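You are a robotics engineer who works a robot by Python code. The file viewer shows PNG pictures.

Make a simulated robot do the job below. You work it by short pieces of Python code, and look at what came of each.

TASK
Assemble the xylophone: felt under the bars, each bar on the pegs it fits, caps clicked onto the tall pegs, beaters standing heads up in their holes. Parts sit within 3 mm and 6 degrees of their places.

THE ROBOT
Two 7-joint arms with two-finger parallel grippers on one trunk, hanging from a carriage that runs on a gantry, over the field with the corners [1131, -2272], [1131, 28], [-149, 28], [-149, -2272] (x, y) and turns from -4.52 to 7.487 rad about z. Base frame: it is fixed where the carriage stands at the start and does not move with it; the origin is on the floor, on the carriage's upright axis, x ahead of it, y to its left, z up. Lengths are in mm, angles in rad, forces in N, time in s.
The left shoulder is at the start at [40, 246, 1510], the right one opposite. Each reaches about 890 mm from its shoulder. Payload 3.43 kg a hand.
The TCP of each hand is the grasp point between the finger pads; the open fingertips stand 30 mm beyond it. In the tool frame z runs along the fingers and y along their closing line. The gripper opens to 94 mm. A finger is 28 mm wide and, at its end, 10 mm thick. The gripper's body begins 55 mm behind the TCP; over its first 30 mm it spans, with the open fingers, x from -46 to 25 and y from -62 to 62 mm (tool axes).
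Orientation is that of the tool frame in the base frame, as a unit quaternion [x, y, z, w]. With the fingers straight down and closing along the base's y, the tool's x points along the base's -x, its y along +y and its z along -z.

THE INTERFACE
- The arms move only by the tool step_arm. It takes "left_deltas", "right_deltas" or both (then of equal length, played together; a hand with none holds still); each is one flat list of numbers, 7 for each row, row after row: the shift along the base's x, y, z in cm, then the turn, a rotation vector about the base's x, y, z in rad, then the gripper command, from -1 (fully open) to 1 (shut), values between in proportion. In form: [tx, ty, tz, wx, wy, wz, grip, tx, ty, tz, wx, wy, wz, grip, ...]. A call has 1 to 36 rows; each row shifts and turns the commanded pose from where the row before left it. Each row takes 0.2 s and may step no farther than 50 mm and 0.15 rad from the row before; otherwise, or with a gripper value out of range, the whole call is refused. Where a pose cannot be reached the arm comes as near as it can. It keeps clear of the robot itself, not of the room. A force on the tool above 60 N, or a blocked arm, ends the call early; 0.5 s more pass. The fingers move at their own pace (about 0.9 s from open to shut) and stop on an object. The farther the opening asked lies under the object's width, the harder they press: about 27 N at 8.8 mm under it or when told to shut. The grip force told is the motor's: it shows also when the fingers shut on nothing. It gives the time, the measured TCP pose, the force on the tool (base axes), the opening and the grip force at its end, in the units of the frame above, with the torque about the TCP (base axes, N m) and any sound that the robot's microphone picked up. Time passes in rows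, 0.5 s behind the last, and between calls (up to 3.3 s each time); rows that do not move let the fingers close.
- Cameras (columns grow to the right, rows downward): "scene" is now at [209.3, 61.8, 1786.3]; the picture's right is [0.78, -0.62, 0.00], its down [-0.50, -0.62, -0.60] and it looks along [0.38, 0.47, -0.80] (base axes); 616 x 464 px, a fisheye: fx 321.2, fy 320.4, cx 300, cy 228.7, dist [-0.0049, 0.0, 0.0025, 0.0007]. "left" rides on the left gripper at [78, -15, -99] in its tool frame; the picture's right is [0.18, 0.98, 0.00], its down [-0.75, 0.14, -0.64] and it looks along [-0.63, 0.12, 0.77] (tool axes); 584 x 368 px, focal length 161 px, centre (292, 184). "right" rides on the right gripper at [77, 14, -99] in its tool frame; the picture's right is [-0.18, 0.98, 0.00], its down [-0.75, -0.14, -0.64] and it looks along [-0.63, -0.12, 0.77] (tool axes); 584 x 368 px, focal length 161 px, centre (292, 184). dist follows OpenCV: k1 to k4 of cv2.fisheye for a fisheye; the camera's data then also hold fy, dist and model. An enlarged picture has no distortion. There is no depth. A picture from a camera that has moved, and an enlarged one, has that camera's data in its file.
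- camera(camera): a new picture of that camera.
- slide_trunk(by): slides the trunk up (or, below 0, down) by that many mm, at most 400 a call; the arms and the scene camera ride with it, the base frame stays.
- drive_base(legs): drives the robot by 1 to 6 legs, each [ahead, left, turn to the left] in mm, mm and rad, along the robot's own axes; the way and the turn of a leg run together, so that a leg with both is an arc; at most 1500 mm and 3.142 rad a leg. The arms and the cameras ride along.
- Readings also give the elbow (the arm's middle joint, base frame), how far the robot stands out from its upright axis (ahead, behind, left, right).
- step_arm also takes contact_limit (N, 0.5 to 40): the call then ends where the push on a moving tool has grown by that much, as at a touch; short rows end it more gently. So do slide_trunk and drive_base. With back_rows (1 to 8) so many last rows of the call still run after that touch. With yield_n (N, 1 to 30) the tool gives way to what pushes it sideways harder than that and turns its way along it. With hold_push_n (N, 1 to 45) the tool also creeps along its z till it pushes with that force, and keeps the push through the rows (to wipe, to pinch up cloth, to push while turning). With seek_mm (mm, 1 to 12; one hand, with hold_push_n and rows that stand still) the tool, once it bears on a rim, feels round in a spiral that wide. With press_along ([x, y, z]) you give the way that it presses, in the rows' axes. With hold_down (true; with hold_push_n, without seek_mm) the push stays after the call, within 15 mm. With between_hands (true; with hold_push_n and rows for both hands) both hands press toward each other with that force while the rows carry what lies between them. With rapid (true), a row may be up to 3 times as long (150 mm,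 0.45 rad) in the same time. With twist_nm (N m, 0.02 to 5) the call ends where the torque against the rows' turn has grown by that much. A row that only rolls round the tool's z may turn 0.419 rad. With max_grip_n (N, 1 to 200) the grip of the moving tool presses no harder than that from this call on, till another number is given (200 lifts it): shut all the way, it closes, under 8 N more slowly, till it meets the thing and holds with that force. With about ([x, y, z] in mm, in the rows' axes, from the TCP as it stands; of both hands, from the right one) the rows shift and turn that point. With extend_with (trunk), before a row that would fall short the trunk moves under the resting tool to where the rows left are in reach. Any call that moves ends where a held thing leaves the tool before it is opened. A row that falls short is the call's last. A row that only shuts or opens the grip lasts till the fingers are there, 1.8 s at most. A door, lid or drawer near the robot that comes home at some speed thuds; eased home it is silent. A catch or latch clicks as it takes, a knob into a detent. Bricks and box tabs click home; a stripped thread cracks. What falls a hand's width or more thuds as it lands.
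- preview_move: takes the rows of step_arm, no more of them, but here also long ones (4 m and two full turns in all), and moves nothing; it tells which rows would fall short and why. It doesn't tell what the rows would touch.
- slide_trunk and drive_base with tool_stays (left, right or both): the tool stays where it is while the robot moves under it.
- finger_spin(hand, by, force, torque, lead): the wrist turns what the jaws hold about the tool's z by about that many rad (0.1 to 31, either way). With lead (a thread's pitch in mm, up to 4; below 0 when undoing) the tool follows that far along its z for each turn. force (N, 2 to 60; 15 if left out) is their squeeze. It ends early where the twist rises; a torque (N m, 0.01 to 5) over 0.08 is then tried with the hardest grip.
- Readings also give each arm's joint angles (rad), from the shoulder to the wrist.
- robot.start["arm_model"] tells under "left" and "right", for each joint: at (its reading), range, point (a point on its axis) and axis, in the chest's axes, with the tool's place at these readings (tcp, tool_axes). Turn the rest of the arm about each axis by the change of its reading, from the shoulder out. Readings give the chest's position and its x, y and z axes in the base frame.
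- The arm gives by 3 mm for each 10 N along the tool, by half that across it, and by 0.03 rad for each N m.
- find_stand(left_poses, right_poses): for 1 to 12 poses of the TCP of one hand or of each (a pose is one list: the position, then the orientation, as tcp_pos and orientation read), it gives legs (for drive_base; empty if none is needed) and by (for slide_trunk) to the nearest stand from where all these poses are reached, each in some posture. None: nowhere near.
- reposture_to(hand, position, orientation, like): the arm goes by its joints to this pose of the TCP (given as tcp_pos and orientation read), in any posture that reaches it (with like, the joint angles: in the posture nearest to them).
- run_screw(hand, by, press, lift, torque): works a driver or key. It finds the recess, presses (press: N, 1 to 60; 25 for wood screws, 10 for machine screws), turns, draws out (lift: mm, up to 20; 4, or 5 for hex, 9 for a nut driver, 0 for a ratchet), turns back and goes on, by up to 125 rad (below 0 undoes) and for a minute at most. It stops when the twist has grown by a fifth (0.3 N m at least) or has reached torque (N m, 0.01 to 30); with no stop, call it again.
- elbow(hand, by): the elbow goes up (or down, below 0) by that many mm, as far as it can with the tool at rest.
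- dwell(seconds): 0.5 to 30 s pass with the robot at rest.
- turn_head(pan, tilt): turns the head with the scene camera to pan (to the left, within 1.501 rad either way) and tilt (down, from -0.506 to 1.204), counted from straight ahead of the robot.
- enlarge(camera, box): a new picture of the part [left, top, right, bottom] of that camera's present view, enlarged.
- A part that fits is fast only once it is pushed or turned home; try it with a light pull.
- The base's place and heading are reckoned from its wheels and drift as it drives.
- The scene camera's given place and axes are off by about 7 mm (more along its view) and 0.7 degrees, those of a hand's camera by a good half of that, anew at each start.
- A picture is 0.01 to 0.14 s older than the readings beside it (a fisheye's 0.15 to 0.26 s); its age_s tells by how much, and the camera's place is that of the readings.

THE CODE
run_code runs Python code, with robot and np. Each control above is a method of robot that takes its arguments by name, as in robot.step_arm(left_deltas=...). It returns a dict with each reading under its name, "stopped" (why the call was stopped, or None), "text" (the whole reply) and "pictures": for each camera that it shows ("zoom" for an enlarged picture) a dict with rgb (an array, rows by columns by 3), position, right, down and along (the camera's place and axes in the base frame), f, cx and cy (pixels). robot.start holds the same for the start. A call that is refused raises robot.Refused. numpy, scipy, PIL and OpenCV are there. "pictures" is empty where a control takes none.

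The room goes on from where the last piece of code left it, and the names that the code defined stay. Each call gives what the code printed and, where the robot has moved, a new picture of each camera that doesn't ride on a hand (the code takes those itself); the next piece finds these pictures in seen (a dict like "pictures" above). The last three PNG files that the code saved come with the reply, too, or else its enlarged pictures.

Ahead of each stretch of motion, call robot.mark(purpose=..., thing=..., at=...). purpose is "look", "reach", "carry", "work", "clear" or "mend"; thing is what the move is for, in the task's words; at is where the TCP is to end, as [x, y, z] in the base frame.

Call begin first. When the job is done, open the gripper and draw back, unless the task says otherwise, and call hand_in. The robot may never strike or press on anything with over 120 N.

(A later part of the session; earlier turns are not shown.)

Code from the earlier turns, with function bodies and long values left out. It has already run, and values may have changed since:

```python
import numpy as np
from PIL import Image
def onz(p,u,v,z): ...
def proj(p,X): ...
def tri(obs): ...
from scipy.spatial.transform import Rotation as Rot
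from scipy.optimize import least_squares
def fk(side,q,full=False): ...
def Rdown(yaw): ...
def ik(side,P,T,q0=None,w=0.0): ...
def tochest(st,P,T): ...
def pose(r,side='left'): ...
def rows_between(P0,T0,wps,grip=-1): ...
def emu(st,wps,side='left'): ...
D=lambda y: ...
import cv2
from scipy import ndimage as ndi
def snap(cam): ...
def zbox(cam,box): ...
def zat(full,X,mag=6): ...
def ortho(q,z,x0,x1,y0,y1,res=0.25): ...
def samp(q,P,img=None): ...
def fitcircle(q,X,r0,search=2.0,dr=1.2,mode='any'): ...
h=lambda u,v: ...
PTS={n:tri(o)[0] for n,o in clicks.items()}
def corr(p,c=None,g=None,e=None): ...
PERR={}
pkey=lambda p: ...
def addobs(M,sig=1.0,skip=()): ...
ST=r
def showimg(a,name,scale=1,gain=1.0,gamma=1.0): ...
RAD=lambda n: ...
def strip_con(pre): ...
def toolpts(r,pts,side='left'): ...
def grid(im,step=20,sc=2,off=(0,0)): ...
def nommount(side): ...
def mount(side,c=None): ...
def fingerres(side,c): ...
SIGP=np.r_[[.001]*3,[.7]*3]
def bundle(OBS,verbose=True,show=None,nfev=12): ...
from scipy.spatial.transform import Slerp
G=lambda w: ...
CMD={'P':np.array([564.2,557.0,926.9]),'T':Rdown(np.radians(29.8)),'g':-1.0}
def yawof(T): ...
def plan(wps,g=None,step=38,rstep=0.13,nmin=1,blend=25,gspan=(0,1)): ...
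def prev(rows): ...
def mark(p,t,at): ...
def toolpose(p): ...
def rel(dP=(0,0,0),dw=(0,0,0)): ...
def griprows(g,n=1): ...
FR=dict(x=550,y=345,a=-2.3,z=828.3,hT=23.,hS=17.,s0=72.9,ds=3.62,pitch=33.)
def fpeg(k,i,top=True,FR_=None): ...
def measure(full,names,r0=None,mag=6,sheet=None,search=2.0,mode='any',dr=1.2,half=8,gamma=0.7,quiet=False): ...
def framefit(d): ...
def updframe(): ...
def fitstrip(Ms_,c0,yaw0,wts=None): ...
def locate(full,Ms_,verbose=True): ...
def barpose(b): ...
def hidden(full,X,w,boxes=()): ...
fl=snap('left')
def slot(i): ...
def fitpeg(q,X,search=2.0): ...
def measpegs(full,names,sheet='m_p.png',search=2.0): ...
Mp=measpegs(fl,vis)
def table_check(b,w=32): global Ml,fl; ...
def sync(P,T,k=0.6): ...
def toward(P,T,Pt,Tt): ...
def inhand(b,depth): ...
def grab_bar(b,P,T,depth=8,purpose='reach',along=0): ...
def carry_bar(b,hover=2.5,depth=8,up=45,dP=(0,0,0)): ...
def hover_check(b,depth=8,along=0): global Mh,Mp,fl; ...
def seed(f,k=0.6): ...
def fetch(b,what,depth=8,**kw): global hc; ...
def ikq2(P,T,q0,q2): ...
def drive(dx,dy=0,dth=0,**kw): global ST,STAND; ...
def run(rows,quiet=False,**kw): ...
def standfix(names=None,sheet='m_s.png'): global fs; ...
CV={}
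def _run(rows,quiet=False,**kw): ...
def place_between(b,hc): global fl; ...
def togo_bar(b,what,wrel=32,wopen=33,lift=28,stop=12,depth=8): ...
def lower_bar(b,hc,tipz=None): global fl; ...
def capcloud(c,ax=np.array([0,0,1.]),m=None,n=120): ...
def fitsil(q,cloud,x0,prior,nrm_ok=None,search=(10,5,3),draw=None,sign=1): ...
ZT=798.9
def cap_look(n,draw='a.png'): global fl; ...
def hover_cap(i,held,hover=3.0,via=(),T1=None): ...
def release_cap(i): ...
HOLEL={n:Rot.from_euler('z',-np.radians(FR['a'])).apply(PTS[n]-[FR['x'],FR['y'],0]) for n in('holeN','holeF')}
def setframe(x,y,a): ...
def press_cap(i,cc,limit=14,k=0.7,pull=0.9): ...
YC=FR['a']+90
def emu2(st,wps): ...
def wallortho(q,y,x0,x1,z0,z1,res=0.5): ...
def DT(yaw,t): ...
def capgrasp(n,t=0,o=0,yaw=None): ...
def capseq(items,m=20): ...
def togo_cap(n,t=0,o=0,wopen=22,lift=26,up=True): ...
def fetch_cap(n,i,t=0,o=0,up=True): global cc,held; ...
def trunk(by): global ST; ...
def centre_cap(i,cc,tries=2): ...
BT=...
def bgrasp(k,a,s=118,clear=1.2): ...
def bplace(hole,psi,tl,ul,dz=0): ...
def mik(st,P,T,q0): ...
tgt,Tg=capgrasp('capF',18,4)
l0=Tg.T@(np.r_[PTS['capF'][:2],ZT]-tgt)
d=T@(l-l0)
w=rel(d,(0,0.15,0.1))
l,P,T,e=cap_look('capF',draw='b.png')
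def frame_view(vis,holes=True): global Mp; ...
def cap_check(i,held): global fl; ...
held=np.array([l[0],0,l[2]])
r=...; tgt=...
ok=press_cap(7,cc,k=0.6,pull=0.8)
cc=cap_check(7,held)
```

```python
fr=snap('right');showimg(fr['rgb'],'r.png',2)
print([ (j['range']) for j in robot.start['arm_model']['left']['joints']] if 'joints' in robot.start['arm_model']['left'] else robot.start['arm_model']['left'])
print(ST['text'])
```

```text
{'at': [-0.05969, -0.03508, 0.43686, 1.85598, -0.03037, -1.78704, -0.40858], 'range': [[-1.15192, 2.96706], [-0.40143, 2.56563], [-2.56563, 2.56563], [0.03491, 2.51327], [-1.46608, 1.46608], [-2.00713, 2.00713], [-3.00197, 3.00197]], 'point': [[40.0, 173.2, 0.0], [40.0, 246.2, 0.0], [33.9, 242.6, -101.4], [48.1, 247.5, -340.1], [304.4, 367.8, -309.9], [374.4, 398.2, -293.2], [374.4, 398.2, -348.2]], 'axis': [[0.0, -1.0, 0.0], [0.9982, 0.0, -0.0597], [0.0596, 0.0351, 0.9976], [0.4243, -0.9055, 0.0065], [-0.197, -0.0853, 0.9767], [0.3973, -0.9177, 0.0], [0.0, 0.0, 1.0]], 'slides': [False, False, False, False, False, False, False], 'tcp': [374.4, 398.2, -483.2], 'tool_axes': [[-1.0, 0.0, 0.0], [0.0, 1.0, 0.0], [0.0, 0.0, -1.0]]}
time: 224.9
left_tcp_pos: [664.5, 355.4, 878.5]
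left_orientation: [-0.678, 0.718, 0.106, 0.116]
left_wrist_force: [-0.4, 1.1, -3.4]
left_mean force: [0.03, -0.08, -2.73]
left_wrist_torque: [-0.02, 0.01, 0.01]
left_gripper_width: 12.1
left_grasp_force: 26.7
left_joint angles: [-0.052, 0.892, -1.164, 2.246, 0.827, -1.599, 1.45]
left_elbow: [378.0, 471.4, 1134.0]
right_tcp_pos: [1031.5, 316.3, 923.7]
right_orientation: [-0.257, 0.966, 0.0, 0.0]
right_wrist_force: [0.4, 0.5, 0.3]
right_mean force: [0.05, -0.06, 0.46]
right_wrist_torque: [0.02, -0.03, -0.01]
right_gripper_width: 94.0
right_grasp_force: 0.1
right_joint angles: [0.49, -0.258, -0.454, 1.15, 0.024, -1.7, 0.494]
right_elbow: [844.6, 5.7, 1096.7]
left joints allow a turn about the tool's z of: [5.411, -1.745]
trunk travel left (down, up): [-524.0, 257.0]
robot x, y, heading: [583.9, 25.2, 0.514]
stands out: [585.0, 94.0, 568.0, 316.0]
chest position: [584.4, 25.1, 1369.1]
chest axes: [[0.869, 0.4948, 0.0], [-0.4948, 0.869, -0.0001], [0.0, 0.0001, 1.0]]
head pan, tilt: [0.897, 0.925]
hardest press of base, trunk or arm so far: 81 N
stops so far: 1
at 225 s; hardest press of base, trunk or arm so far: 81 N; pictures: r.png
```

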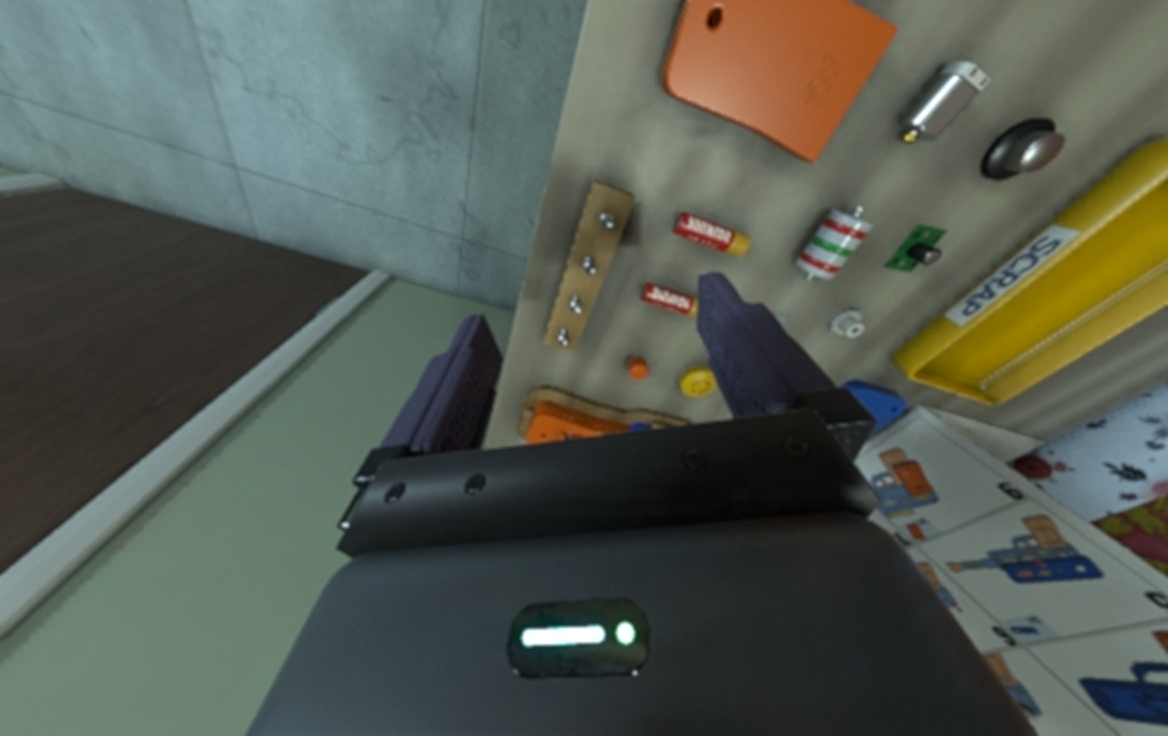

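```python
fs=snap('scene');print(corr(fs)['position'])
h30=0.5175
qn=np.array(ST['left_joint angles'])
def follow(st,poses,q0,n=8):
    q=q0.copy();out=[];Pp,Tp=poses[0]
    for P,T in poses[1:]:
        sl=Slerp([0,1],Rot.from_matrix([Tp,T]));mm=9;ee=0
        for a in np.linspace(0,1,n+1)[1:]:
            q,e,mg=ik('left',*tochest(st,Pp+(P-Pp)*a,sl(a).as_matrix()),q0=q);mm=min(mm,mg);ee=max(ee,e)
        out.append((q.copy(),round(ee,1),round(mm,2)));Pp,Tp=P,T
    return out
for bx in (584,640):
  st=(bx,25,h30,1369)
  for k in (2,1):
    Pg,Tg,tl,ul=bgrasp(k,20,115)
    for psi in (15,30,45):
        hole=PTS['holeF' if k==2 else 'holeN']
        Ph,Th=bplace(hole,psi,tl,ul,10);Pd,_=bplace(hole,psi,tl,ul,-25)
        o=follow(st,[(CMD['P'],CMD['T']),(Pg,Tg),(Ph,Th),(Pd,Th)],qn)
        print(bx,k,psi,'pick',o[0],'place',o[2],o[1][1:], emu2(st,[(CMD['P']+[0,0,60],CMD['T']),(Pg+[0,0,50],Tg),(Pg,Tg),(Pg+[0,0,100],Tg),(Ph+[0,0,30],Th),(Pd,Th)]))
```

```text
[ 736.88  181.43 1646.59]
584 2 15 pick (array([ 0.17,  0.48,  0.55,  1.06, -0.44, -1.61, -0.74]), np.float64(0.0), np.float64(0.29)) place (array([-0.36, -0.4 ,  0.35,  2.41,  1.47, -2.01, -2.32]), np.float64(127.9), np.float64(0.0)) (np.float64(114.8), np.float64(0.0)) : row 2, 3, 4, 5, 6 (row 2: the arm would meet the robot's body; short by 229.0 mm and 0.873 rad; a
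584 2 30 pick (array([ 0.17,  0.48,  0.55,  1.06, -0.44, -1.61, -0.74]), np.float64(0.0), np.float64(0.29)) place (array([-0.42, -0.4 ,  0.13,  2.51,  1.47, -1.68, -1.95]), np.float64(152.0), np.float64(0.0)) (np.float64(140.5), np.float64(0.0)) : row 2, 3, 4, 5, 6 (row 2: the arm would meet the robot's body; short by 229.0 mm and 0.873 rad; a
584 2 45 pick (array([ 0.17,  0.48,  0.55,  1.06, -0.44, -1.61, -0.74]), np.float64(0.0), np.float64(0.29)) place (array([-0.78,  0.4 , -0.73,  2.13,  1.06, -0.02,  0.1 ]), np.float64(0.0), np.float64(0.28)) (np.float64(77.2), np.float64(0.0)) : row 2, 3, 4, 5, 6 (row 2: the arm would meet the robot's body; short by 229.0 mm and 0.873 rad; a
584 1 15 pick (array([ 0.89,  0.42, -0.01,  0.18, -0.  , -1.3 , -0.89]), np.float64(11.6), np.float64(0.14)) place (array([-0.53,  0.96, -1.11,  2.16,  1.02, -0.03,  0.32]), np.float64(0.0), np.float64(0.24)) (np.float64(0.0), np.float64(0.09)) : row 2, 3, 4, 5, 6 (row 2: the arm would meet the robot's body; short by 241.0 mm and 0.89 rad; an
584 1 30 pick (array([ 0.89,  0.42, -0.01,  0.18, -0.  , -1.3 , -0.89]), np.float64(11.6), np.float64(0.14)) place (array([-0.71,  0.66, -0.92,  2.15,  1.06, -0.02,  0.18]), np.float64(0.0), np.float64(0.26)) (np.float64(0.0), np.float64(0.08)) : row 2, 3, 4, 5, 6 (row 2: the arm would meet the robot's body; short by 241.0 mm and 0.89 rad; an
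584 1 45 pick (array([ 0.89,  0.42, -0.01,  0.18, -0.  , -1.3 , -0.89]), np.float64(11.6), np.float64(0.14)) place (array([-0.8 ,  0.33, -0.78,  2.11,  1.08,  0.04,  0.05]), np.float64(0.0), np.float64(0.3)) (np.float64(0.0), np.float64(0.05)) : row 2, 3, 4, 5, 6 (row 2: the arm would meet the robot's body; short by 241.0 mm and 0.89 rad; an
640 2 15 pick (array([ 0.08,  0.49,  0.68,  1.11, -0.53, -1.59, -0.75]), np.float64(0.0), np.float64(0.24)) place (array([-0.44, -0.4 ,  0.4 ,  2.47,  1.47, -2.01, -2.34]), np.float64(133.8), np.float64(0.0)) (np.float64(123.0), np.float64(0.0)) : row 2, 5, 6 (row 2: the arm would meet the robot's body; short by 264.0 mm and 1.012 rad; another
640 2 30 pick (array([ 0.08,  0.49,  0.68,  1.11, -0.53, -1.59, -0.75]), np.float64(0.0), np.float64(0.24)) place (array([-0.43, -0.4 ,  0.44,  2.5 ,  1.47, -2.01, -2.16]), np.float64(154.2), np.float64(0.0)) (np.float64(143.8), np.float64(0.0)) : row 2, 5, 6 (row 2: the arm would meet the robot's body; short by 264.0 mm and 1.012 rad; another
640 2 45 pick (array([ 0.08,  0.49,  0.68,  1.11, -0.53, -1.59, -0.75]), np.float64(0.0), np.float64(0.24)) place (array([ 0.93, -0.4 ,  2.57,  2.05, -1.47, -1.46, -0.83]), np.float64(205.9), np.float64(0.0)) (np.float64(206.6), np.float64(0.0)) : row 2, 5, 6 (row 2: the arm would meet the robot's body; short by 264.0 mm and 1.012 rad; another
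640 1 15 pick (array([ 0.67,  0.47,  0.11,  0.5 , -0.03, -1.45, -0.93]), np.float64(0.0), np.float64(0.26)) place (array([-0.52, -0.4 ,  0.31,  2.51,  1.47, -2.01, -2.31]), np.float64(142.5), np.float64(0.0)) (np.float64(133.5), np.float64(0.0)) : row 2, 3, 4, 5, 6 (row 2: the arm would meet the robot's body; short by 251.0 mm and 0.925 rad; a
640 1 30 pick (array([ 0.67,  0.47,  0.11,  0.5 , -0.03, -1.45, -0.93]), np.float64(0.0), np.float64(0.26)) place (array([-1.15, -0.4 ,  0.32,  2.14, -0.56,  0.24, -0.19]), np.float64(32.3), np.float64(0.0)) (np.float64(34.3), np.float64(0.0)) : row 2, 3, 4, 5, 6 (row 2: the arm would meet the robot's body; short by 251.0 mm and 0.925 rad; a
640 1 45 pick (array([ 0.67,  0.47,  0.11,  0.5 , -0.03, -1.45, -0.93]), np.float64(0.0), np.float64(0.26)) place (array([-0.91,  0.44, -0.79,  2.12,  1.14,  0.12,  0.16]), np.float64(0.0), np.float64(0.21)) (np.float64(0.0), np.float64(0.09)) : row 2, 3, 4, 5, 6 (row 2: the arm would meet the robot's body; short by 251.0 mm and 0.925 rad; a
at 225 s; hardest press of base, trunk or arm so far: 81 N; pictures: scene
```

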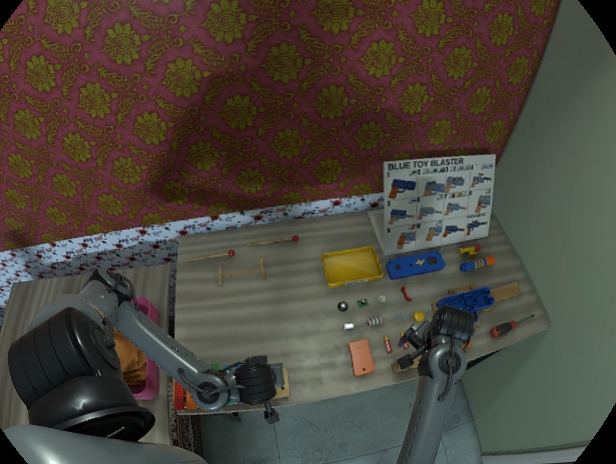

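```python
Pg,Tg,tl,ul=bgrasp(2,20,115);print(Pg,tl,ul)
r1=plan([(CMD['P']+[0,0,45],None),(Pg+[0,-60,90],Tg),(Pg+[0,0,35],Tg),(Pg,Tg)]);print(len(r1));print(prev(r1))
```

```text
[558.54 760.52 833.16] [102.46  -0.    69.5 ] [-0.93  0.   -0.38]
19
left hand would fall short: row 8, 9, 10, 11, 12, 13, 14, 15 (row 8: the arm would meet the robot's body; short by 17.0 mm and 0.07 rad; another posture of the arm reaches the last pose; with extend_with the robot looks for a place from which the rows are in reach)
at 225 s; hardest press of base, trunk or arm so far: 81 N; pictures: scene
```

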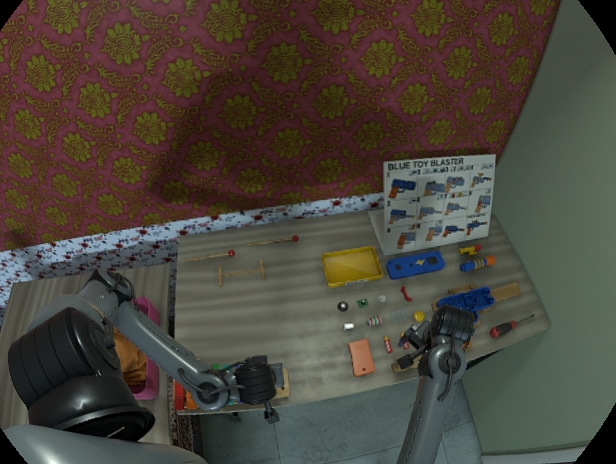

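```python
def pv(r):
    t=prev(r);return 'ok' if 'every row is in reach' in t else t[27:150]
for mid in [DT(60,10),DT(45,5),DT(30,0),DT(45,-5),DT(20,-5)]:
    r1=plan([(CMD['P']+[0,0,45],None),(np.array([585,640,930]),mid),(Pg+[0,0,45],Tg),(Pg,Tg)]);print(len(r1),pv(r1))
```

```text
21 ok
19 ok
17 ok
19  row 8, 9, 10, 11, 12, 13, 14, 15, 16 (row 8: the arm would meet the robot's body; short by 37.0 mm and 0.105 rad; another 
18  row 9, 10, 11, 12, 13, 14, 15 (row 9: the arm would meet the robot's body; short by 30.0 mm and 0.122 rad; another posture
at 225 s; hardest press of base, trunk or arm so far: 81 N; pictures: scene
```

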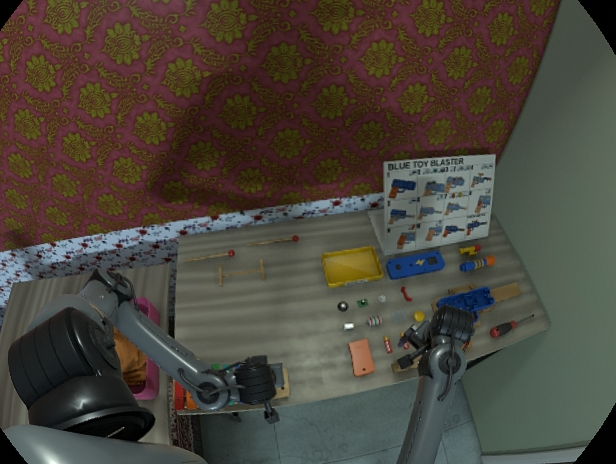

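```python
def emu3(st,wps):
    return emu2(st,wps)
st0=(584.4,25.1,h30,1369.1)
for a in (20,24,28):
    Pg,Tg,tl,ul=bgrasp(2,a,115)
    base=[(CMD['P']+[0,0,45],CMD['T']),(np.array([585,640,930]),DT(50,8)),(Pg+[0,0,45],Tg),(Pg,Tg)]
    print('a',a,emu2(st0,base))
Pg,Tg,tl,ul=bgrasp(2,20,115)
base=[(CMD['P']+[0,0,45],CMD['T']),(np.array([585,640,930]),DT(50,8)),(Pg+[0,0,45],Tg),(Pg,Tg)]
for psi in (0,15,30,45):
    Ph,Th=bplace(PTS['holeF'],psi,tl,ul,10);Pd,_=bplace(PTS['holeF'],psi,tl,ul,-27)
    w=base+[(Pg+[0,0,60],Tg),(np.array([640,600,990]),DT(psi,35)),(Ph+[0,80,30],Th),(Ph,Th),(Pd,Th)]
    print(psi,Ph,emu2(st0,w))
    o=follow(st0,[(CMD['P'],CMD['T'])]+w,qn,n=4)
    for x in o[3:]:print('   ',x)
```

```text
a 20 ok
a 24 ok
a 28 ok
0 [677.17 351.92 959.78] : row 6, 7, 8, 9 (row 6: joint 6 at its end (1 is at the shoulder); short by 24.0 mm and 0.105 rad;
    (array([ 0.2 ,  0.52,  0.56,  1.  , -0.74, -1.59, -0.48]), np.float64(0.0), np.float64(0.29))
    (array([ 0.13,  0.45,  0.56,  1.29, -0.11, -1.79, -1.06]), np.float64(0.0), np.float64(0.22))
    (array([ 0.54, -0.34,  1.42,  2.09, -0.  , -2.01, -1.86]), np.float64(6.7), np.float64(0.0))
    (array([-0.2 , -0.4 ,  0.47,  2.44,  1.47, -2.01, -2.46]), np.float64(81.2), np.float64(0.0))
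    (array([-0.4 , -0.4 ,  0.27,  2.48,  1.47, -2.01, -2.42]), np.float64(97.2), np.float64(0.0))
    (array([-0.35, -0.4 ,  0.33,  2.36,  1.47, -2.01, -2.5 ]), np.float64(109.4), np.float64(0.0))
15 [678.05 345.28 959.78] : row 7, 8, 9 (row 7: the arm would meet the robot's body; short by 156.0 mm and 0.506 rad; another
    (array([ 0.2 ,  0.52,  0.56,  1.  , -0.74, -1.59, -0.48]), np.float64(0.0), np.float64(0.29))
    (array([ 0.13,  0.45,  0.56,  1.29, -0.11, -1.79, -1.06]), np.float64(0.0), np.float64(0.22))
    (array([ 0.18, -0.22,  0.95,  2.12,  0.88, -1.96, -2.03]), np.float64(0.0), np.float64(0.05))
    (array([-0.2 , -0.4 ,  0.5 ,  2.48,  1.47, -2.01, -2.3 ]), np.float64(83.6), np.float64(0.0))
    (array([-0.39, -0.4 ,  0.31,  2.51,  1.47, -2.01, -2.27]), np.float64(114.9), np.float64(0.0))
    (array([-0.36, -0.4 ,  0.36,  2.4 ,  1.47, -2.01, -2.33]), np.float64(128.7), np.float64(0.0))
30 [680.61 339.09 959.78] : row 7, 8, 9 (row 7: the arm would meet the robot's body; short by 161.0 mm and 0.506 rad; another
    (array([ 0.2 ,  0.52,  0.56,  1.  , -0.74, -1.59, -0.48]), np.float64(0.0), np.float64(0.29))
    (array([ 0.13,  0.45,  0.56,  1.29, -0.11, -1.79, -1.06]), np.float64(0.0), np.float64(0.22))
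    (array([ 0.15, -0.27,  0.88,  2.18,  1.04, -1.79, -1.92]), np.float64(0.0), np.float64(0.13))
    (array([-0.19, -0.4 ,  0.54,  2.51,  1.47, -2.01, -2.16]), np.float64(102.0), np.float64(0.0))
    (array([-0.37, -0.4 ,  0.29,  2.51,  1.47, -1.91, -2.07]), np.float64(140.5), np.float64(0.0))
    (array([-0.43, -0.4 ,  0.13,  2.51,  1.47, -1.67, -1.94]), np.float64(152.8), np.float64(0.0))
45 [684.69 333.77 959.78] : row 7, 8, 9 (row 7: the arm would meet the robot's body; short by 188.0 mm and 0.576 rad; another
    (array([ 0.2 ,  0.52,  0.56,  1.  , -0.74, -1.59, -0.48]), np.float64(0.0), np.float64(0.29))
    (array([ 0.13,  0.45,  0.56,  1.29, -0.11, -1.79, -1.06]), np.float64(0.0), np.float64(0.22))
    (array([ 0.16, -0.34,  0.83,  2.23,  1.12, -1.58, -1.78]), np.float64(0.0), np.float64(0.06))
    (array([-0.8 ,  0.62, -0.6 ,  2.37,  1.07, -0.25,  0.13]), np.float64(86.5), np.float64(0.0))
    (array([-0.81,  0.42, -0.75,  2.25,  1.09, -0.05,  0.01]), np.float64(0.0), np.float64(0.17))
    (array([-0.78,  0.4 , -0.73,  2.12,  1.06, -0.02,  0.1 ]), np.float64(0.0), np.float64(0.29))
at 225 s; hardest press of base, trunk or arm so far: 81 N; pictures: scene
```

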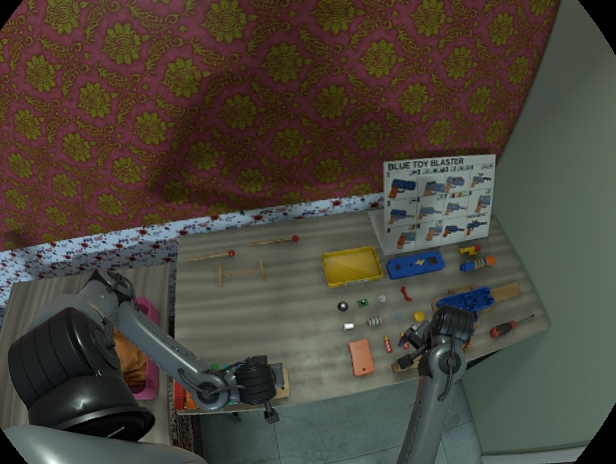

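```python
for psi in (15,30,45):
  Ph,Th=bplace(PTS['holeF'],psi,tl,ul,10);Pd,_=bplace(PTS['holeF'],psi,tl,ul,-27)
  for nm,mids in {'A':[(np.array([600,640,950]),DT(50,10)),(np.array([690,500,985]),DT(60,50)),(Ph+[10,50,25],DT(psi+10,68))],
               'B':[(np.array([620,680,960]),DT(60,25)),(np.array([720,560,990]),DT(60,68)),(Ph+[20,60,25],DT(psi+10,68))],
               'C':[(np.array([620,700,960]),DT(45,20)),(np.array([740,600,990]),DT(45,68)),(Ph+[30,70,25],DT(psi,68))],
               'D':[(np.array([600,700,960]),DT(80,20)),(np.array([690,560,990]),DT(80,68)),(Ph+[10,60,25],DT(psi+15,68))]}.items():
    w=base+[(Pg+[0,0,60],Tg)]+mids+[(Ph,Th),(Pd,Th)]
    o=follow(st0,[(CMD['P'],CMD['T'])]+w,qn,n=4)
    print(psi,nm,emu2(st0,w),[ (float(x[1]),float(x[2])) for x in o[5:]],o[-2][0])
```

```text
15 A : row 7, 8, 9, 10 (row 7: the arm would meet the robot's body; short by 90.0 mm and 0.384 rad; anot [(0.0, 0.15), (0.0, 0.04), (0.0, 0.1), (0.0, 0.18), (0.0, 0.27)] [-0.5   1.11 -1.13  2.28  1.06 -0.09  0.37]
15 B : row 7, 8, 9, 10 (row 7: the arm would meet the robot's body; short by 139.0 mm and 0.663 rad; ano [(0.0, 0.21), (0.0, 0.04), (0.0, 0.17), (0.0, 0.19), (0.0, 0.27)] [-0.5   1.11 -1.13  2.28  1.06 -0.09  0.37]
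15 C : row 7, 8, 9, 10 (row 7: the arm would meet the robot's body; short by 97.0 mm and 0.506 rad; anot [(0.0, 0.2), (8.6, 0.0), (43.4, 0.0), (91.4, 0.0), (87.2, 0.0)] [ 1.15 -0.4   2.57  2.19  0.27 -2.01 -2.89]
15 D ok [(0.0, 0.21), (0.0, 0.31), (0.0, 0.17), (0.0, 0.18), (0.0, 0.27)] [-0.5   1.11 -1.13  2.28  1.06 -0.09  0.37]
30 A : row 7, 8, 9, 10 (row 7: the arm would meet the robot's body; short by 90.0 mm and 0.384 rad; anot [(0.0, 0.15), (0.0, 0.04), (0.0, 0.11), (0.0, 0.18), (0.0, 0.27)] [-0.71  0.79 -0.9   2.28  1.09 -0.1   0.18]
30 B : row 7, 8, 9, 10 (row 7: the arm would meet the robot's body; short by 139.0 mm and 0.663 rad; ano [(0.0, 0.21), (0.0, 0.04), (0.0, 0.17), (0.0, 0.18), (0.0, 0.27)] [-0.71  0.79 -0.9   2.28  1.09 -0.1   0.18]
30 C : row 7, 8, 9, 10 (row 7: the arm would meet the robot's body; short by 97.0 mm and 0.506 rad; anot [(0.0, 0.2), (8.6, 0.0), (48.6, 0.0), (97.7, 0.0), (94.5, 0.0)] [ 1.16 -0.4   2.57  2.22  0.57 -2.01 -3.  ]
30 D ok [(0.0, 0.21), (0.0, 0.31), (0.0, 0.17), (0.0, 0.18), (0.0, 0.27)] [-0.71  0.79 -0.9   2.28  1.09 -0.1   0.18]
45 A : row 7, 8, 9, 10 (row 7: the arm would meet the robot's body; short by 90.0 mm and 0.384 rad; anot [(0.0, 0.15), (0.0, 0.04), (0.0, 0.11), (0.0, 0.21), (0.0, 0.29)] [-0.81  0.42 -0.75  2.25  1.09 -0.05  0.01]
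45 B : row 7, 8, 9, 10 (row 7: the arm would meet the robot's body; short by 139.0 mm and 0.663 rad; ano [(0.0, 0.21), (0.0, 0.04), (0.0, 0.2), (0.0, 0.21), (0.0, 0.29)] [-0.81  0.42 -0.75  2.25  1.09 -0.05  0.01]
45 C : row 7, 8, 9, 10 (row 7: the arm would meet the robot's body; short by 97.0 mm and 0.506 rad; anot [(0.0, 0.2), (8.6, 0.0), (67.2, 0.0), (111.7, 0.0), (109.9, 0.0)] [ 1.18 -0.4   2.57  2.27  0.77 -2.01 -3.  ]
45 D ok [(0.0, 0.21), (0.0, 0.31), (0.0, 0.21), (0.0, 0.22), (0.0, 0.29)] [-0.81  0.42 -0.75  2.25  1.09 -0.05  0.01]
at 225 s; hardest press of base, trunk or arm so far: 81 N; pictures: scene
```

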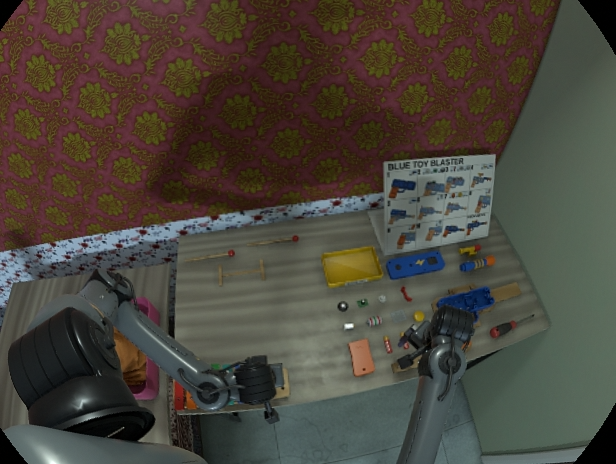

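```python
sync(cc[1],cc[2],1.0);release_cap(7)
Pg,Tg,tl,ul=bgrasp(2,20,115)
mark('reach','beater',Pg)
r1=plan([(CMD['P']+[0,0,45],None),(np.array([585,640,925]),DT(50,8)),(Pg+[3,0,32],Tg)],g=G(24));print(len(r1))
run(r1)
fl=snap('left');showimg(fl['rgb'],'l.png',2,gamma=0.8)
```

```text
t 225.8 rows 1 tcp [664.5 357.3 879.8] -cmd [-2.11  0.46  2.37] rot [-0.05 -0.12 -0.07] F [ 0.   0.3 -0.1] M [-0.03 -0.01  0.01] w 22.0 gf 0.1 cz 1369.2 ["left joints allow a turn about the tool's z of: [5.411, -1.745]", 'hardest press of base, trunk or arm so far: 81 N', 'stops so far: 1']
19
t 230.2 rows 19 tcp [559. 759. 866.] -cmd [-2.54 -1.52  0.84] rot [ 0.03 -0.08  0.08] F [-0.6 -0.8  0.5] M [ 0.   -0.02  0.  ] w 24.0 gf 0.0 cz 1369.5 ["left joints allow a turn about the tool's z of: [3.142, -5.411]", 'hardest press of base, trunk or arm so far: 81 N', 'stops so far: 1']
   q [ 0.15  0.47  0.39  1.17  0.48 -1.71 -1.51] elbow [481.2, 436.9, 1082.3]
at 230 s; hardest press of base, trunk or arm so far: 81 N; pictures: scene, l.png
```

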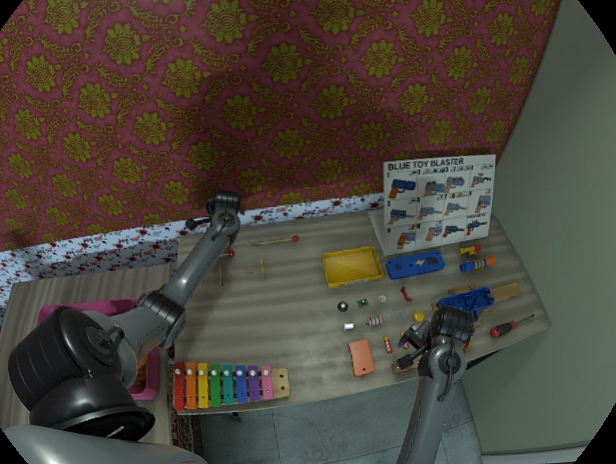

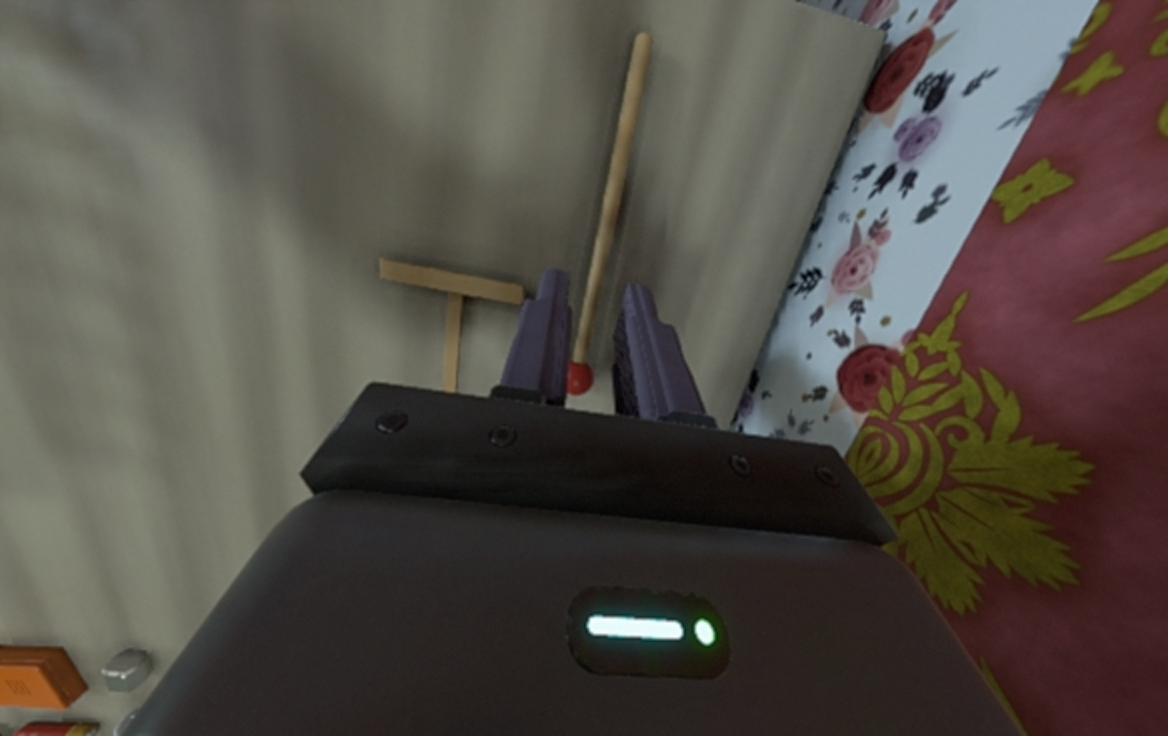

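```python
seed(fl)
b=BT[2];u=(b['head']-b['tail'])/np.linalg.norm(b['head']-b['tail'])
zs={n:zat(fl,X) for n,X in {'tail':b['tail']+u*12,'mid':b['tail']+u*70,'head':b['head']-u*12}.items()}
def drawb(z,tail,head,r=4,rh=10,name=None):
    q=corr(z);a=np.ascontiguousarray(np.clip(255*(z['rgb']/255.)**0.7,0,255).astype(np.uint8))
    u=(head-tail)/np.linalg.norm(head-tail);v=np.cross(u,q['position']-tail);v/=np.linalg.norm(v)
    for sg in (-1,1):
        uv=proj(q,[tail+sg*r*v,head+sg*r*v]);cv2.line(a,tuple(np.int32(uv[0]*16)),tuple(np.int32(uv[1]*16)),(0,255,0),1,cv2.LINE_AA,4)
    for C,rr in((head,rh),(tail,r)):
        d=C-q['position'];d/=np.linalg.norm(d);e1=np.cross(d,[0.3,0.2,1]);e1/=np.linalg.norm(e1);e2=np.cross(d,e1);t=np.linspace(0,2*np.pi,60)
        uv=proj(q,C+rr*(np.outer(np.cos(t),e1)+np.outer(np.sin(t),e2)));cv2.polylines(a,[np.int32(uv*16)],True,(0,255,255),1,cv2.LINE_AA,4)
    return a
Image.fromarray(np.vstack([drawb(z,b['tail'],b['head']) for z in zs.values()])).save('a.png')
fs=snap('scene')
zh=zat(fs,(PTS['holeF']+PTS['holeN'])/2);showimg(zh['rgb'],'b.png',1,gamma=0.8)
zx=zat(fs,np.array([550,344,840.]),4);showimg(zx['rgb'],'c.png',2,gamma=0.8)
```

```text
at 230 s; hardest press of base, trunk or arm so far: 81 N; pictures: a.png, b.png, c.png
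```

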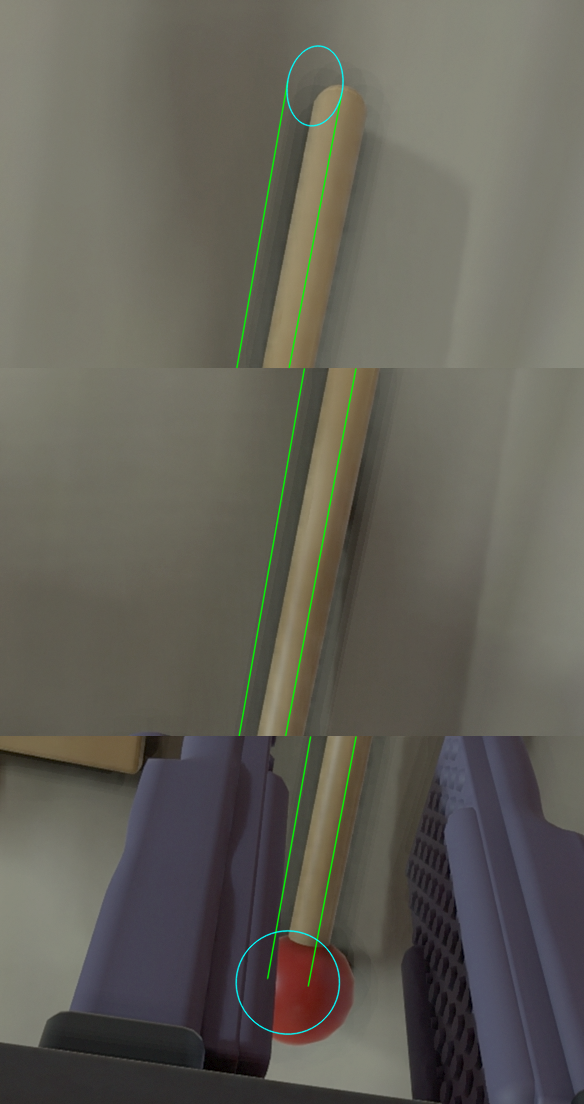

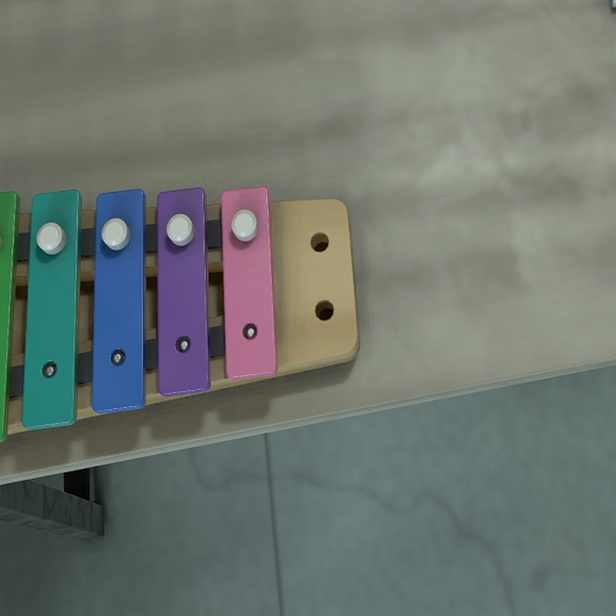

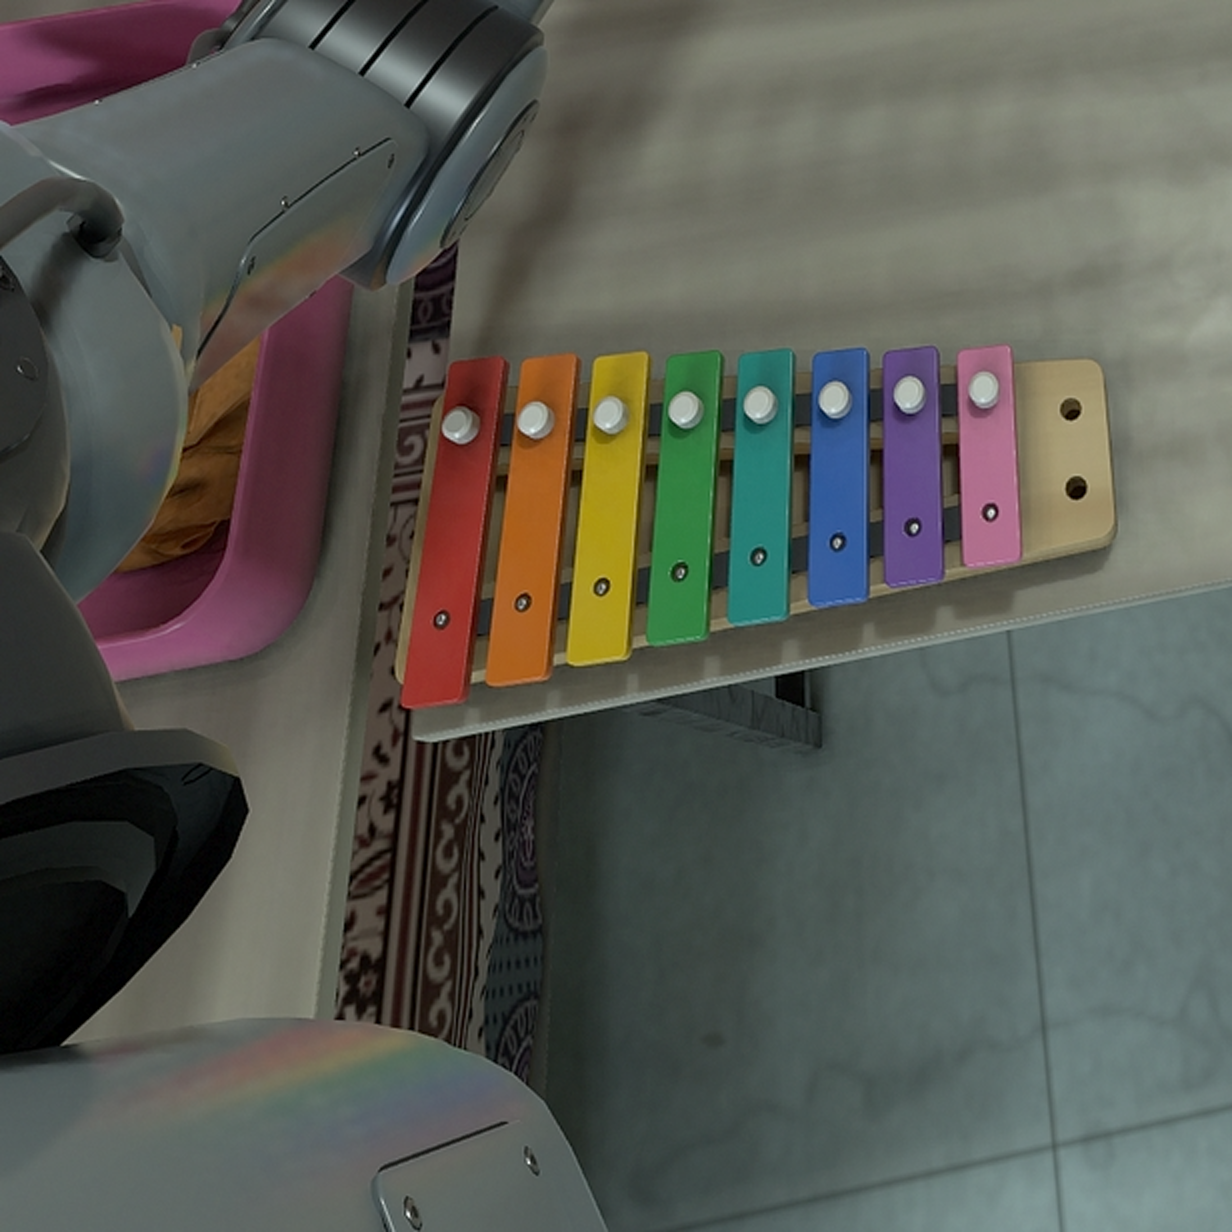

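```python
def bsamples(q,A,B,r,rh,ds=2.0):
    "outline samples of a beater: (kind, 3D point, 3D outward normal)"
    L=np.linalg.norm(B-A);u=(B-A)/L;o=q['position'];out=[]
    w=(A-o)-u*((A-o)@u);d=np.linalg.norm(w);w/=d;v=np.cross(u,w)
    for sg in(-1,1):
        n=sg*v*np.sqrt(1-(r/d)**2)-w*r/d
        for f in np.linspace(0.01,1-(rh+4)/158,70):out.append((0,A+u*L*f+r*n,n))
    for kind,C,rr in((1,A,r),(2,B,rh)):
        e=C-o;d=np.linalg.norm(e);e/=d;e1=u-e*(u@e);e1/=np.linalg.norm(e1);e2=np.cross(e,e1)
        ts=np.pi+np.linspace(-1.4,1.4,25) if kind==1 else np.linspace(-2.5,2.5,50)
        for t in ts:
            n=(np.cos(t)*e1+np.sin(t)*e2)*np.sqrt(1-(rr/d)**2)-e*rr/d;out.append((kind,C+rr*n,n))
    K=np.array([x[0] for x in out]);X=np.array([x[1] for x in out]);N=np.array([x[2] for x in out])
    return K,X,N
def bedges(z,A,B,r,rh,sr):
    q=corr(z);K,X,N=bsamples(q,A,B,r,rh);front=(X-q['position'])@q['along']>5
    p=proj(q,X);n=proj(q,X+0.1*N)-p
    # normal in the picture
    tg=np.gradient(p,axis=0);nn=np.c_[tg[:,1],-tg[:,0]];nn/=np.linalg.norm(nn,axis=1)[:,None]+1e-9;nn*=np.sign((nn*n).sum(1))[:,None]
    for i in(0,69,70,139,140,164,165,214):nn[i]=nn[i+1] if i in(0,70,140,165) else nn[i-1]
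    sc=np.abs((n*nn).sum(1))*10;H,W=z['rgb'].shape[:2]
    im=ndi.gaussian_filter(z['rgb'].astype(float),(0.8,0.8,0));ch=(im[...,0]-im[...,2])/(im.sum(2)+20)*300
    ch2=(im[...,0]-im[...,1])/(im.sum(2)+20)*300
    t=np.linspace(-1,1,81);Q=p[:,None]+nn[:,None]*(t[None]*sr*sc[:,None])[...,None]
    ok=front&(Q[...,0].min(1)>1)&(Q[...,0].max(1)<W-2)&(Q[...,1].min(1)>1)&(Q[...,1].max(1)<H-2)
    V=np.where((K==2)[:,None],ndi.map_coordinates(ch2,[Q[...,1],Q[...,0]],order=1,mode='nearest'),ndi.map_coordinates(ch,[Q[...,1],Q[...,0]],order=1,mode='nearest'))
    Gd=-np.gradient(V,axis=1)/(2*sr*sc[:,None]/80);Wt=np.maximum(Gd-0.6*Gd.max(1,keepdims=True),0)+1e-9;te=(Wt*t).sum(1)/Wt.sum(1)
    ok&=(Gd.max(1)>1.2)&(np.abs(te)<0.9)
    E=p+nn*(te*sr*sc)[:,None]
    return ok,E,nn,sc
def bfit(zl,model,x0,prior,srs=(3.5,1.5,1.0),draw=None,use=(0,1,2),wz=None):
    x=np.array(x0,float);x0=x.copy()
    for sr in srs:
        ob=[(z,)+bedges(z,*model(x),sr) for z in zl]
        def f(x):
            out=[]
            for j,(z,ok,E,nn,sc) in enumerate(ob):
                q=corr(z);K,X,N=bsamples(q,*model(x));m=ok&np.isin(K,use)
                out+=list((((proj(q,X)-E)*nn).sum(1)/sc)[m]/0.3*(1 if wz is None else wz[j]))
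            return np.r_[out,(x-x0)/prior]
        r=least_squares(f,x,loss='cauchy',f_scale=0.5);x=r.x
    if draw:
        ims=[]
        for z,ok,E,nn,sc in ob:
            q=corr(z);a=np.ascontiguousarray(np.clip(255*(z['rgb']/255.)**0.7,0,255).astype(np.uint8));K,X,N=bsamples(q,*model(x));p=proj(q,X)
            for sl in(slice(0,70),slice(70,140),slice(140,165),slice(165,215)):cv2.polylines(a,[np.int32(np.clip(p[sl],-2e4,2e4)*16)],False,(0,255,0),1,cv2.LINE_AA,4)
            for e in E[ok]:cv2.circle(a,tuple(np.int32(np.round(e))),1,(255,0,255),-1)
            ims.append(a)
        Wm=max(a.shape[1] for a in ims);Image.fromarray(np.vstack([np.pad(a,((0,0),(0,Wm-a.shape[1]),(0,0))) for a in ims])).save(draw)
    return x,round(float(np.median(np.abs(r.fun[:-len(x)]))*0.3),3),len(r.fun)-len(x)
ontable=lambda x:(np.array([x[0],x[1],ZT+x[4]]),np.array([x[2],x[3],ZT+x[5]]),x[4],x[5])
x2,e,n=bfit(list(zs.values()),ontable,[442.5,762.3,598,763.5,3.8,10],np.array([5,5,5,5,1,1.]),draw='a.png');print(x2,e,n,np.linalg.norm(ontable(x2)[1]-ontable(x2)[0]))
Msc=measure(fs,['holeN','holeF'],search=3.2)
for n_,v in Msc.items():print(n_,v[2],PTS[n_],v[3],v[4])
```

```text
[441.71 763.12 596.6  763.07   4.01  10.73] 0.042 190 155.03684229124158
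holeN     [-0.39  0.44  0.  ] r 4.67 rms 0.07
holeF     [-0.44  0.45  0.  ] r 4.69 rms 0.07
holeN [700.82 320.57 828.7 ] [701.21 320.13 828.7 ] 4.674219753185849 0.06621352114916441
holeF [702.41 352.37 828.67] [702.85 351.92 828.67] 4.693088835408286 0.07266698589841453
at 230 s; hardest press of base, trunk or arm so far: 81 N; pictures: a.png
```

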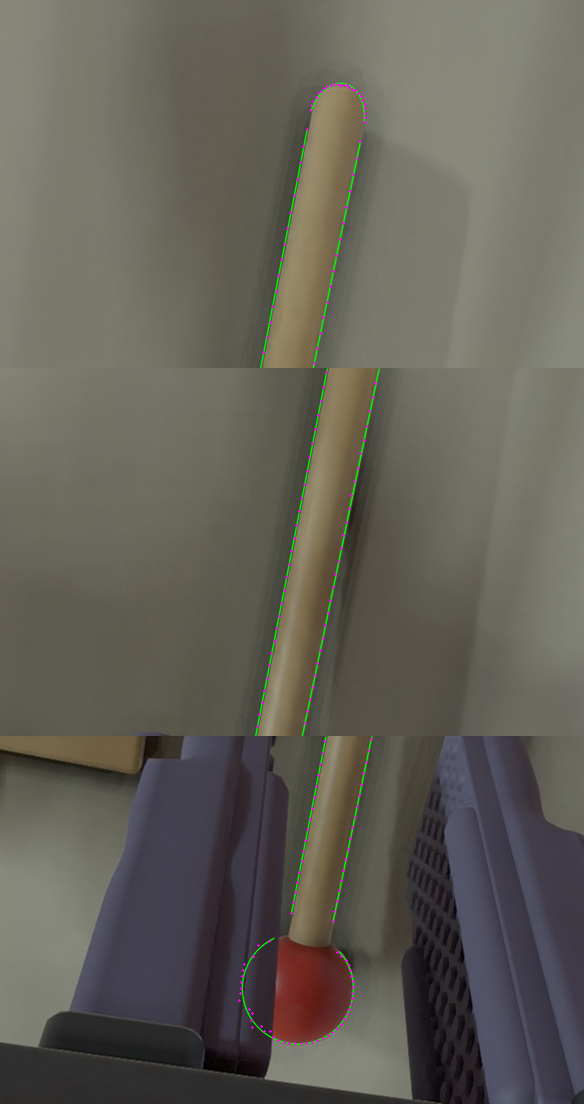

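```python
A,B,_,_=ontable(x2);u=(B-A)/np.linalg.norm(B-A)
BT[2]={'tail':A-u*3.8-[0,0,0.2],'head':B}
Pg,Tg,tl,ul=bgrasp(2,20,115,clear=1.0);P,T=toolpose(fl);print(Pg,P-CMD['P'],tl,ul)
mark('reach','beater',Pg)
Pc,Tc=toward(P,T,Pg,Tg)
run(plan([(Pc+[0,0,14],Tc),(Pc,Tc)],step=12,blend=6),contact_limit=5)
fl=snap('left');seed(fl);P,T=toolpose(fl);print(P-Pg)
zs={n:zat(fl,X) for n,X in {'tail':A+u*12,'mid':A+u*70,'head':B-u*22}.items()}
x2b,e,n=bfit(list(zs.values()),ontable,x2,np.array([2,2,2,2,.1,.1]),srs=(1.5,1),draw='a.png');print(x2b,e,n)
A,B,_,_=ontable(x2b);print(T.T@(A-P),T.T@(B-P))
showimg(fl['rgb'],'l.png',2,gamma=0.8)
```

```text
[557.94 763.08 832.96] [0.21 0.38 0.07] [102.38   0.    69.63] [-0.92  0.   -0.38]
t 232.0 rows 5 tcp [555.9 763.1 833.9] -cmd [-1.82  0.4   1.  ] rot [-0.03 -0.13 -0.  ] F [-0.1 -0.7  0.1] M [ 0.01  0.04 -0.01] w 24.0 gf 0.1 cz 1369.5 ["left joints allow a turn about the tool's z of: [3.316, -6.283]", 'hardest press of base, trunk or arm so far: 81 N', 'stops so far: 1']
   q [ 0.18  0.44  0.41  1.06  0.45 -1.61 -1.51] elbow [491.8, 434.9, 1081.2]
[-0.19 -0.38 -0.  ]
[441.76 763.19 595.95 763.4    3.97  10.61] 0.047 143
[98.69  0.5  67.95] [-43.92   0.72   8.97]
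at 232 s; hardest press of base, trunk or arm so far: 81 N; pictures: scene, a.png, l.png
```

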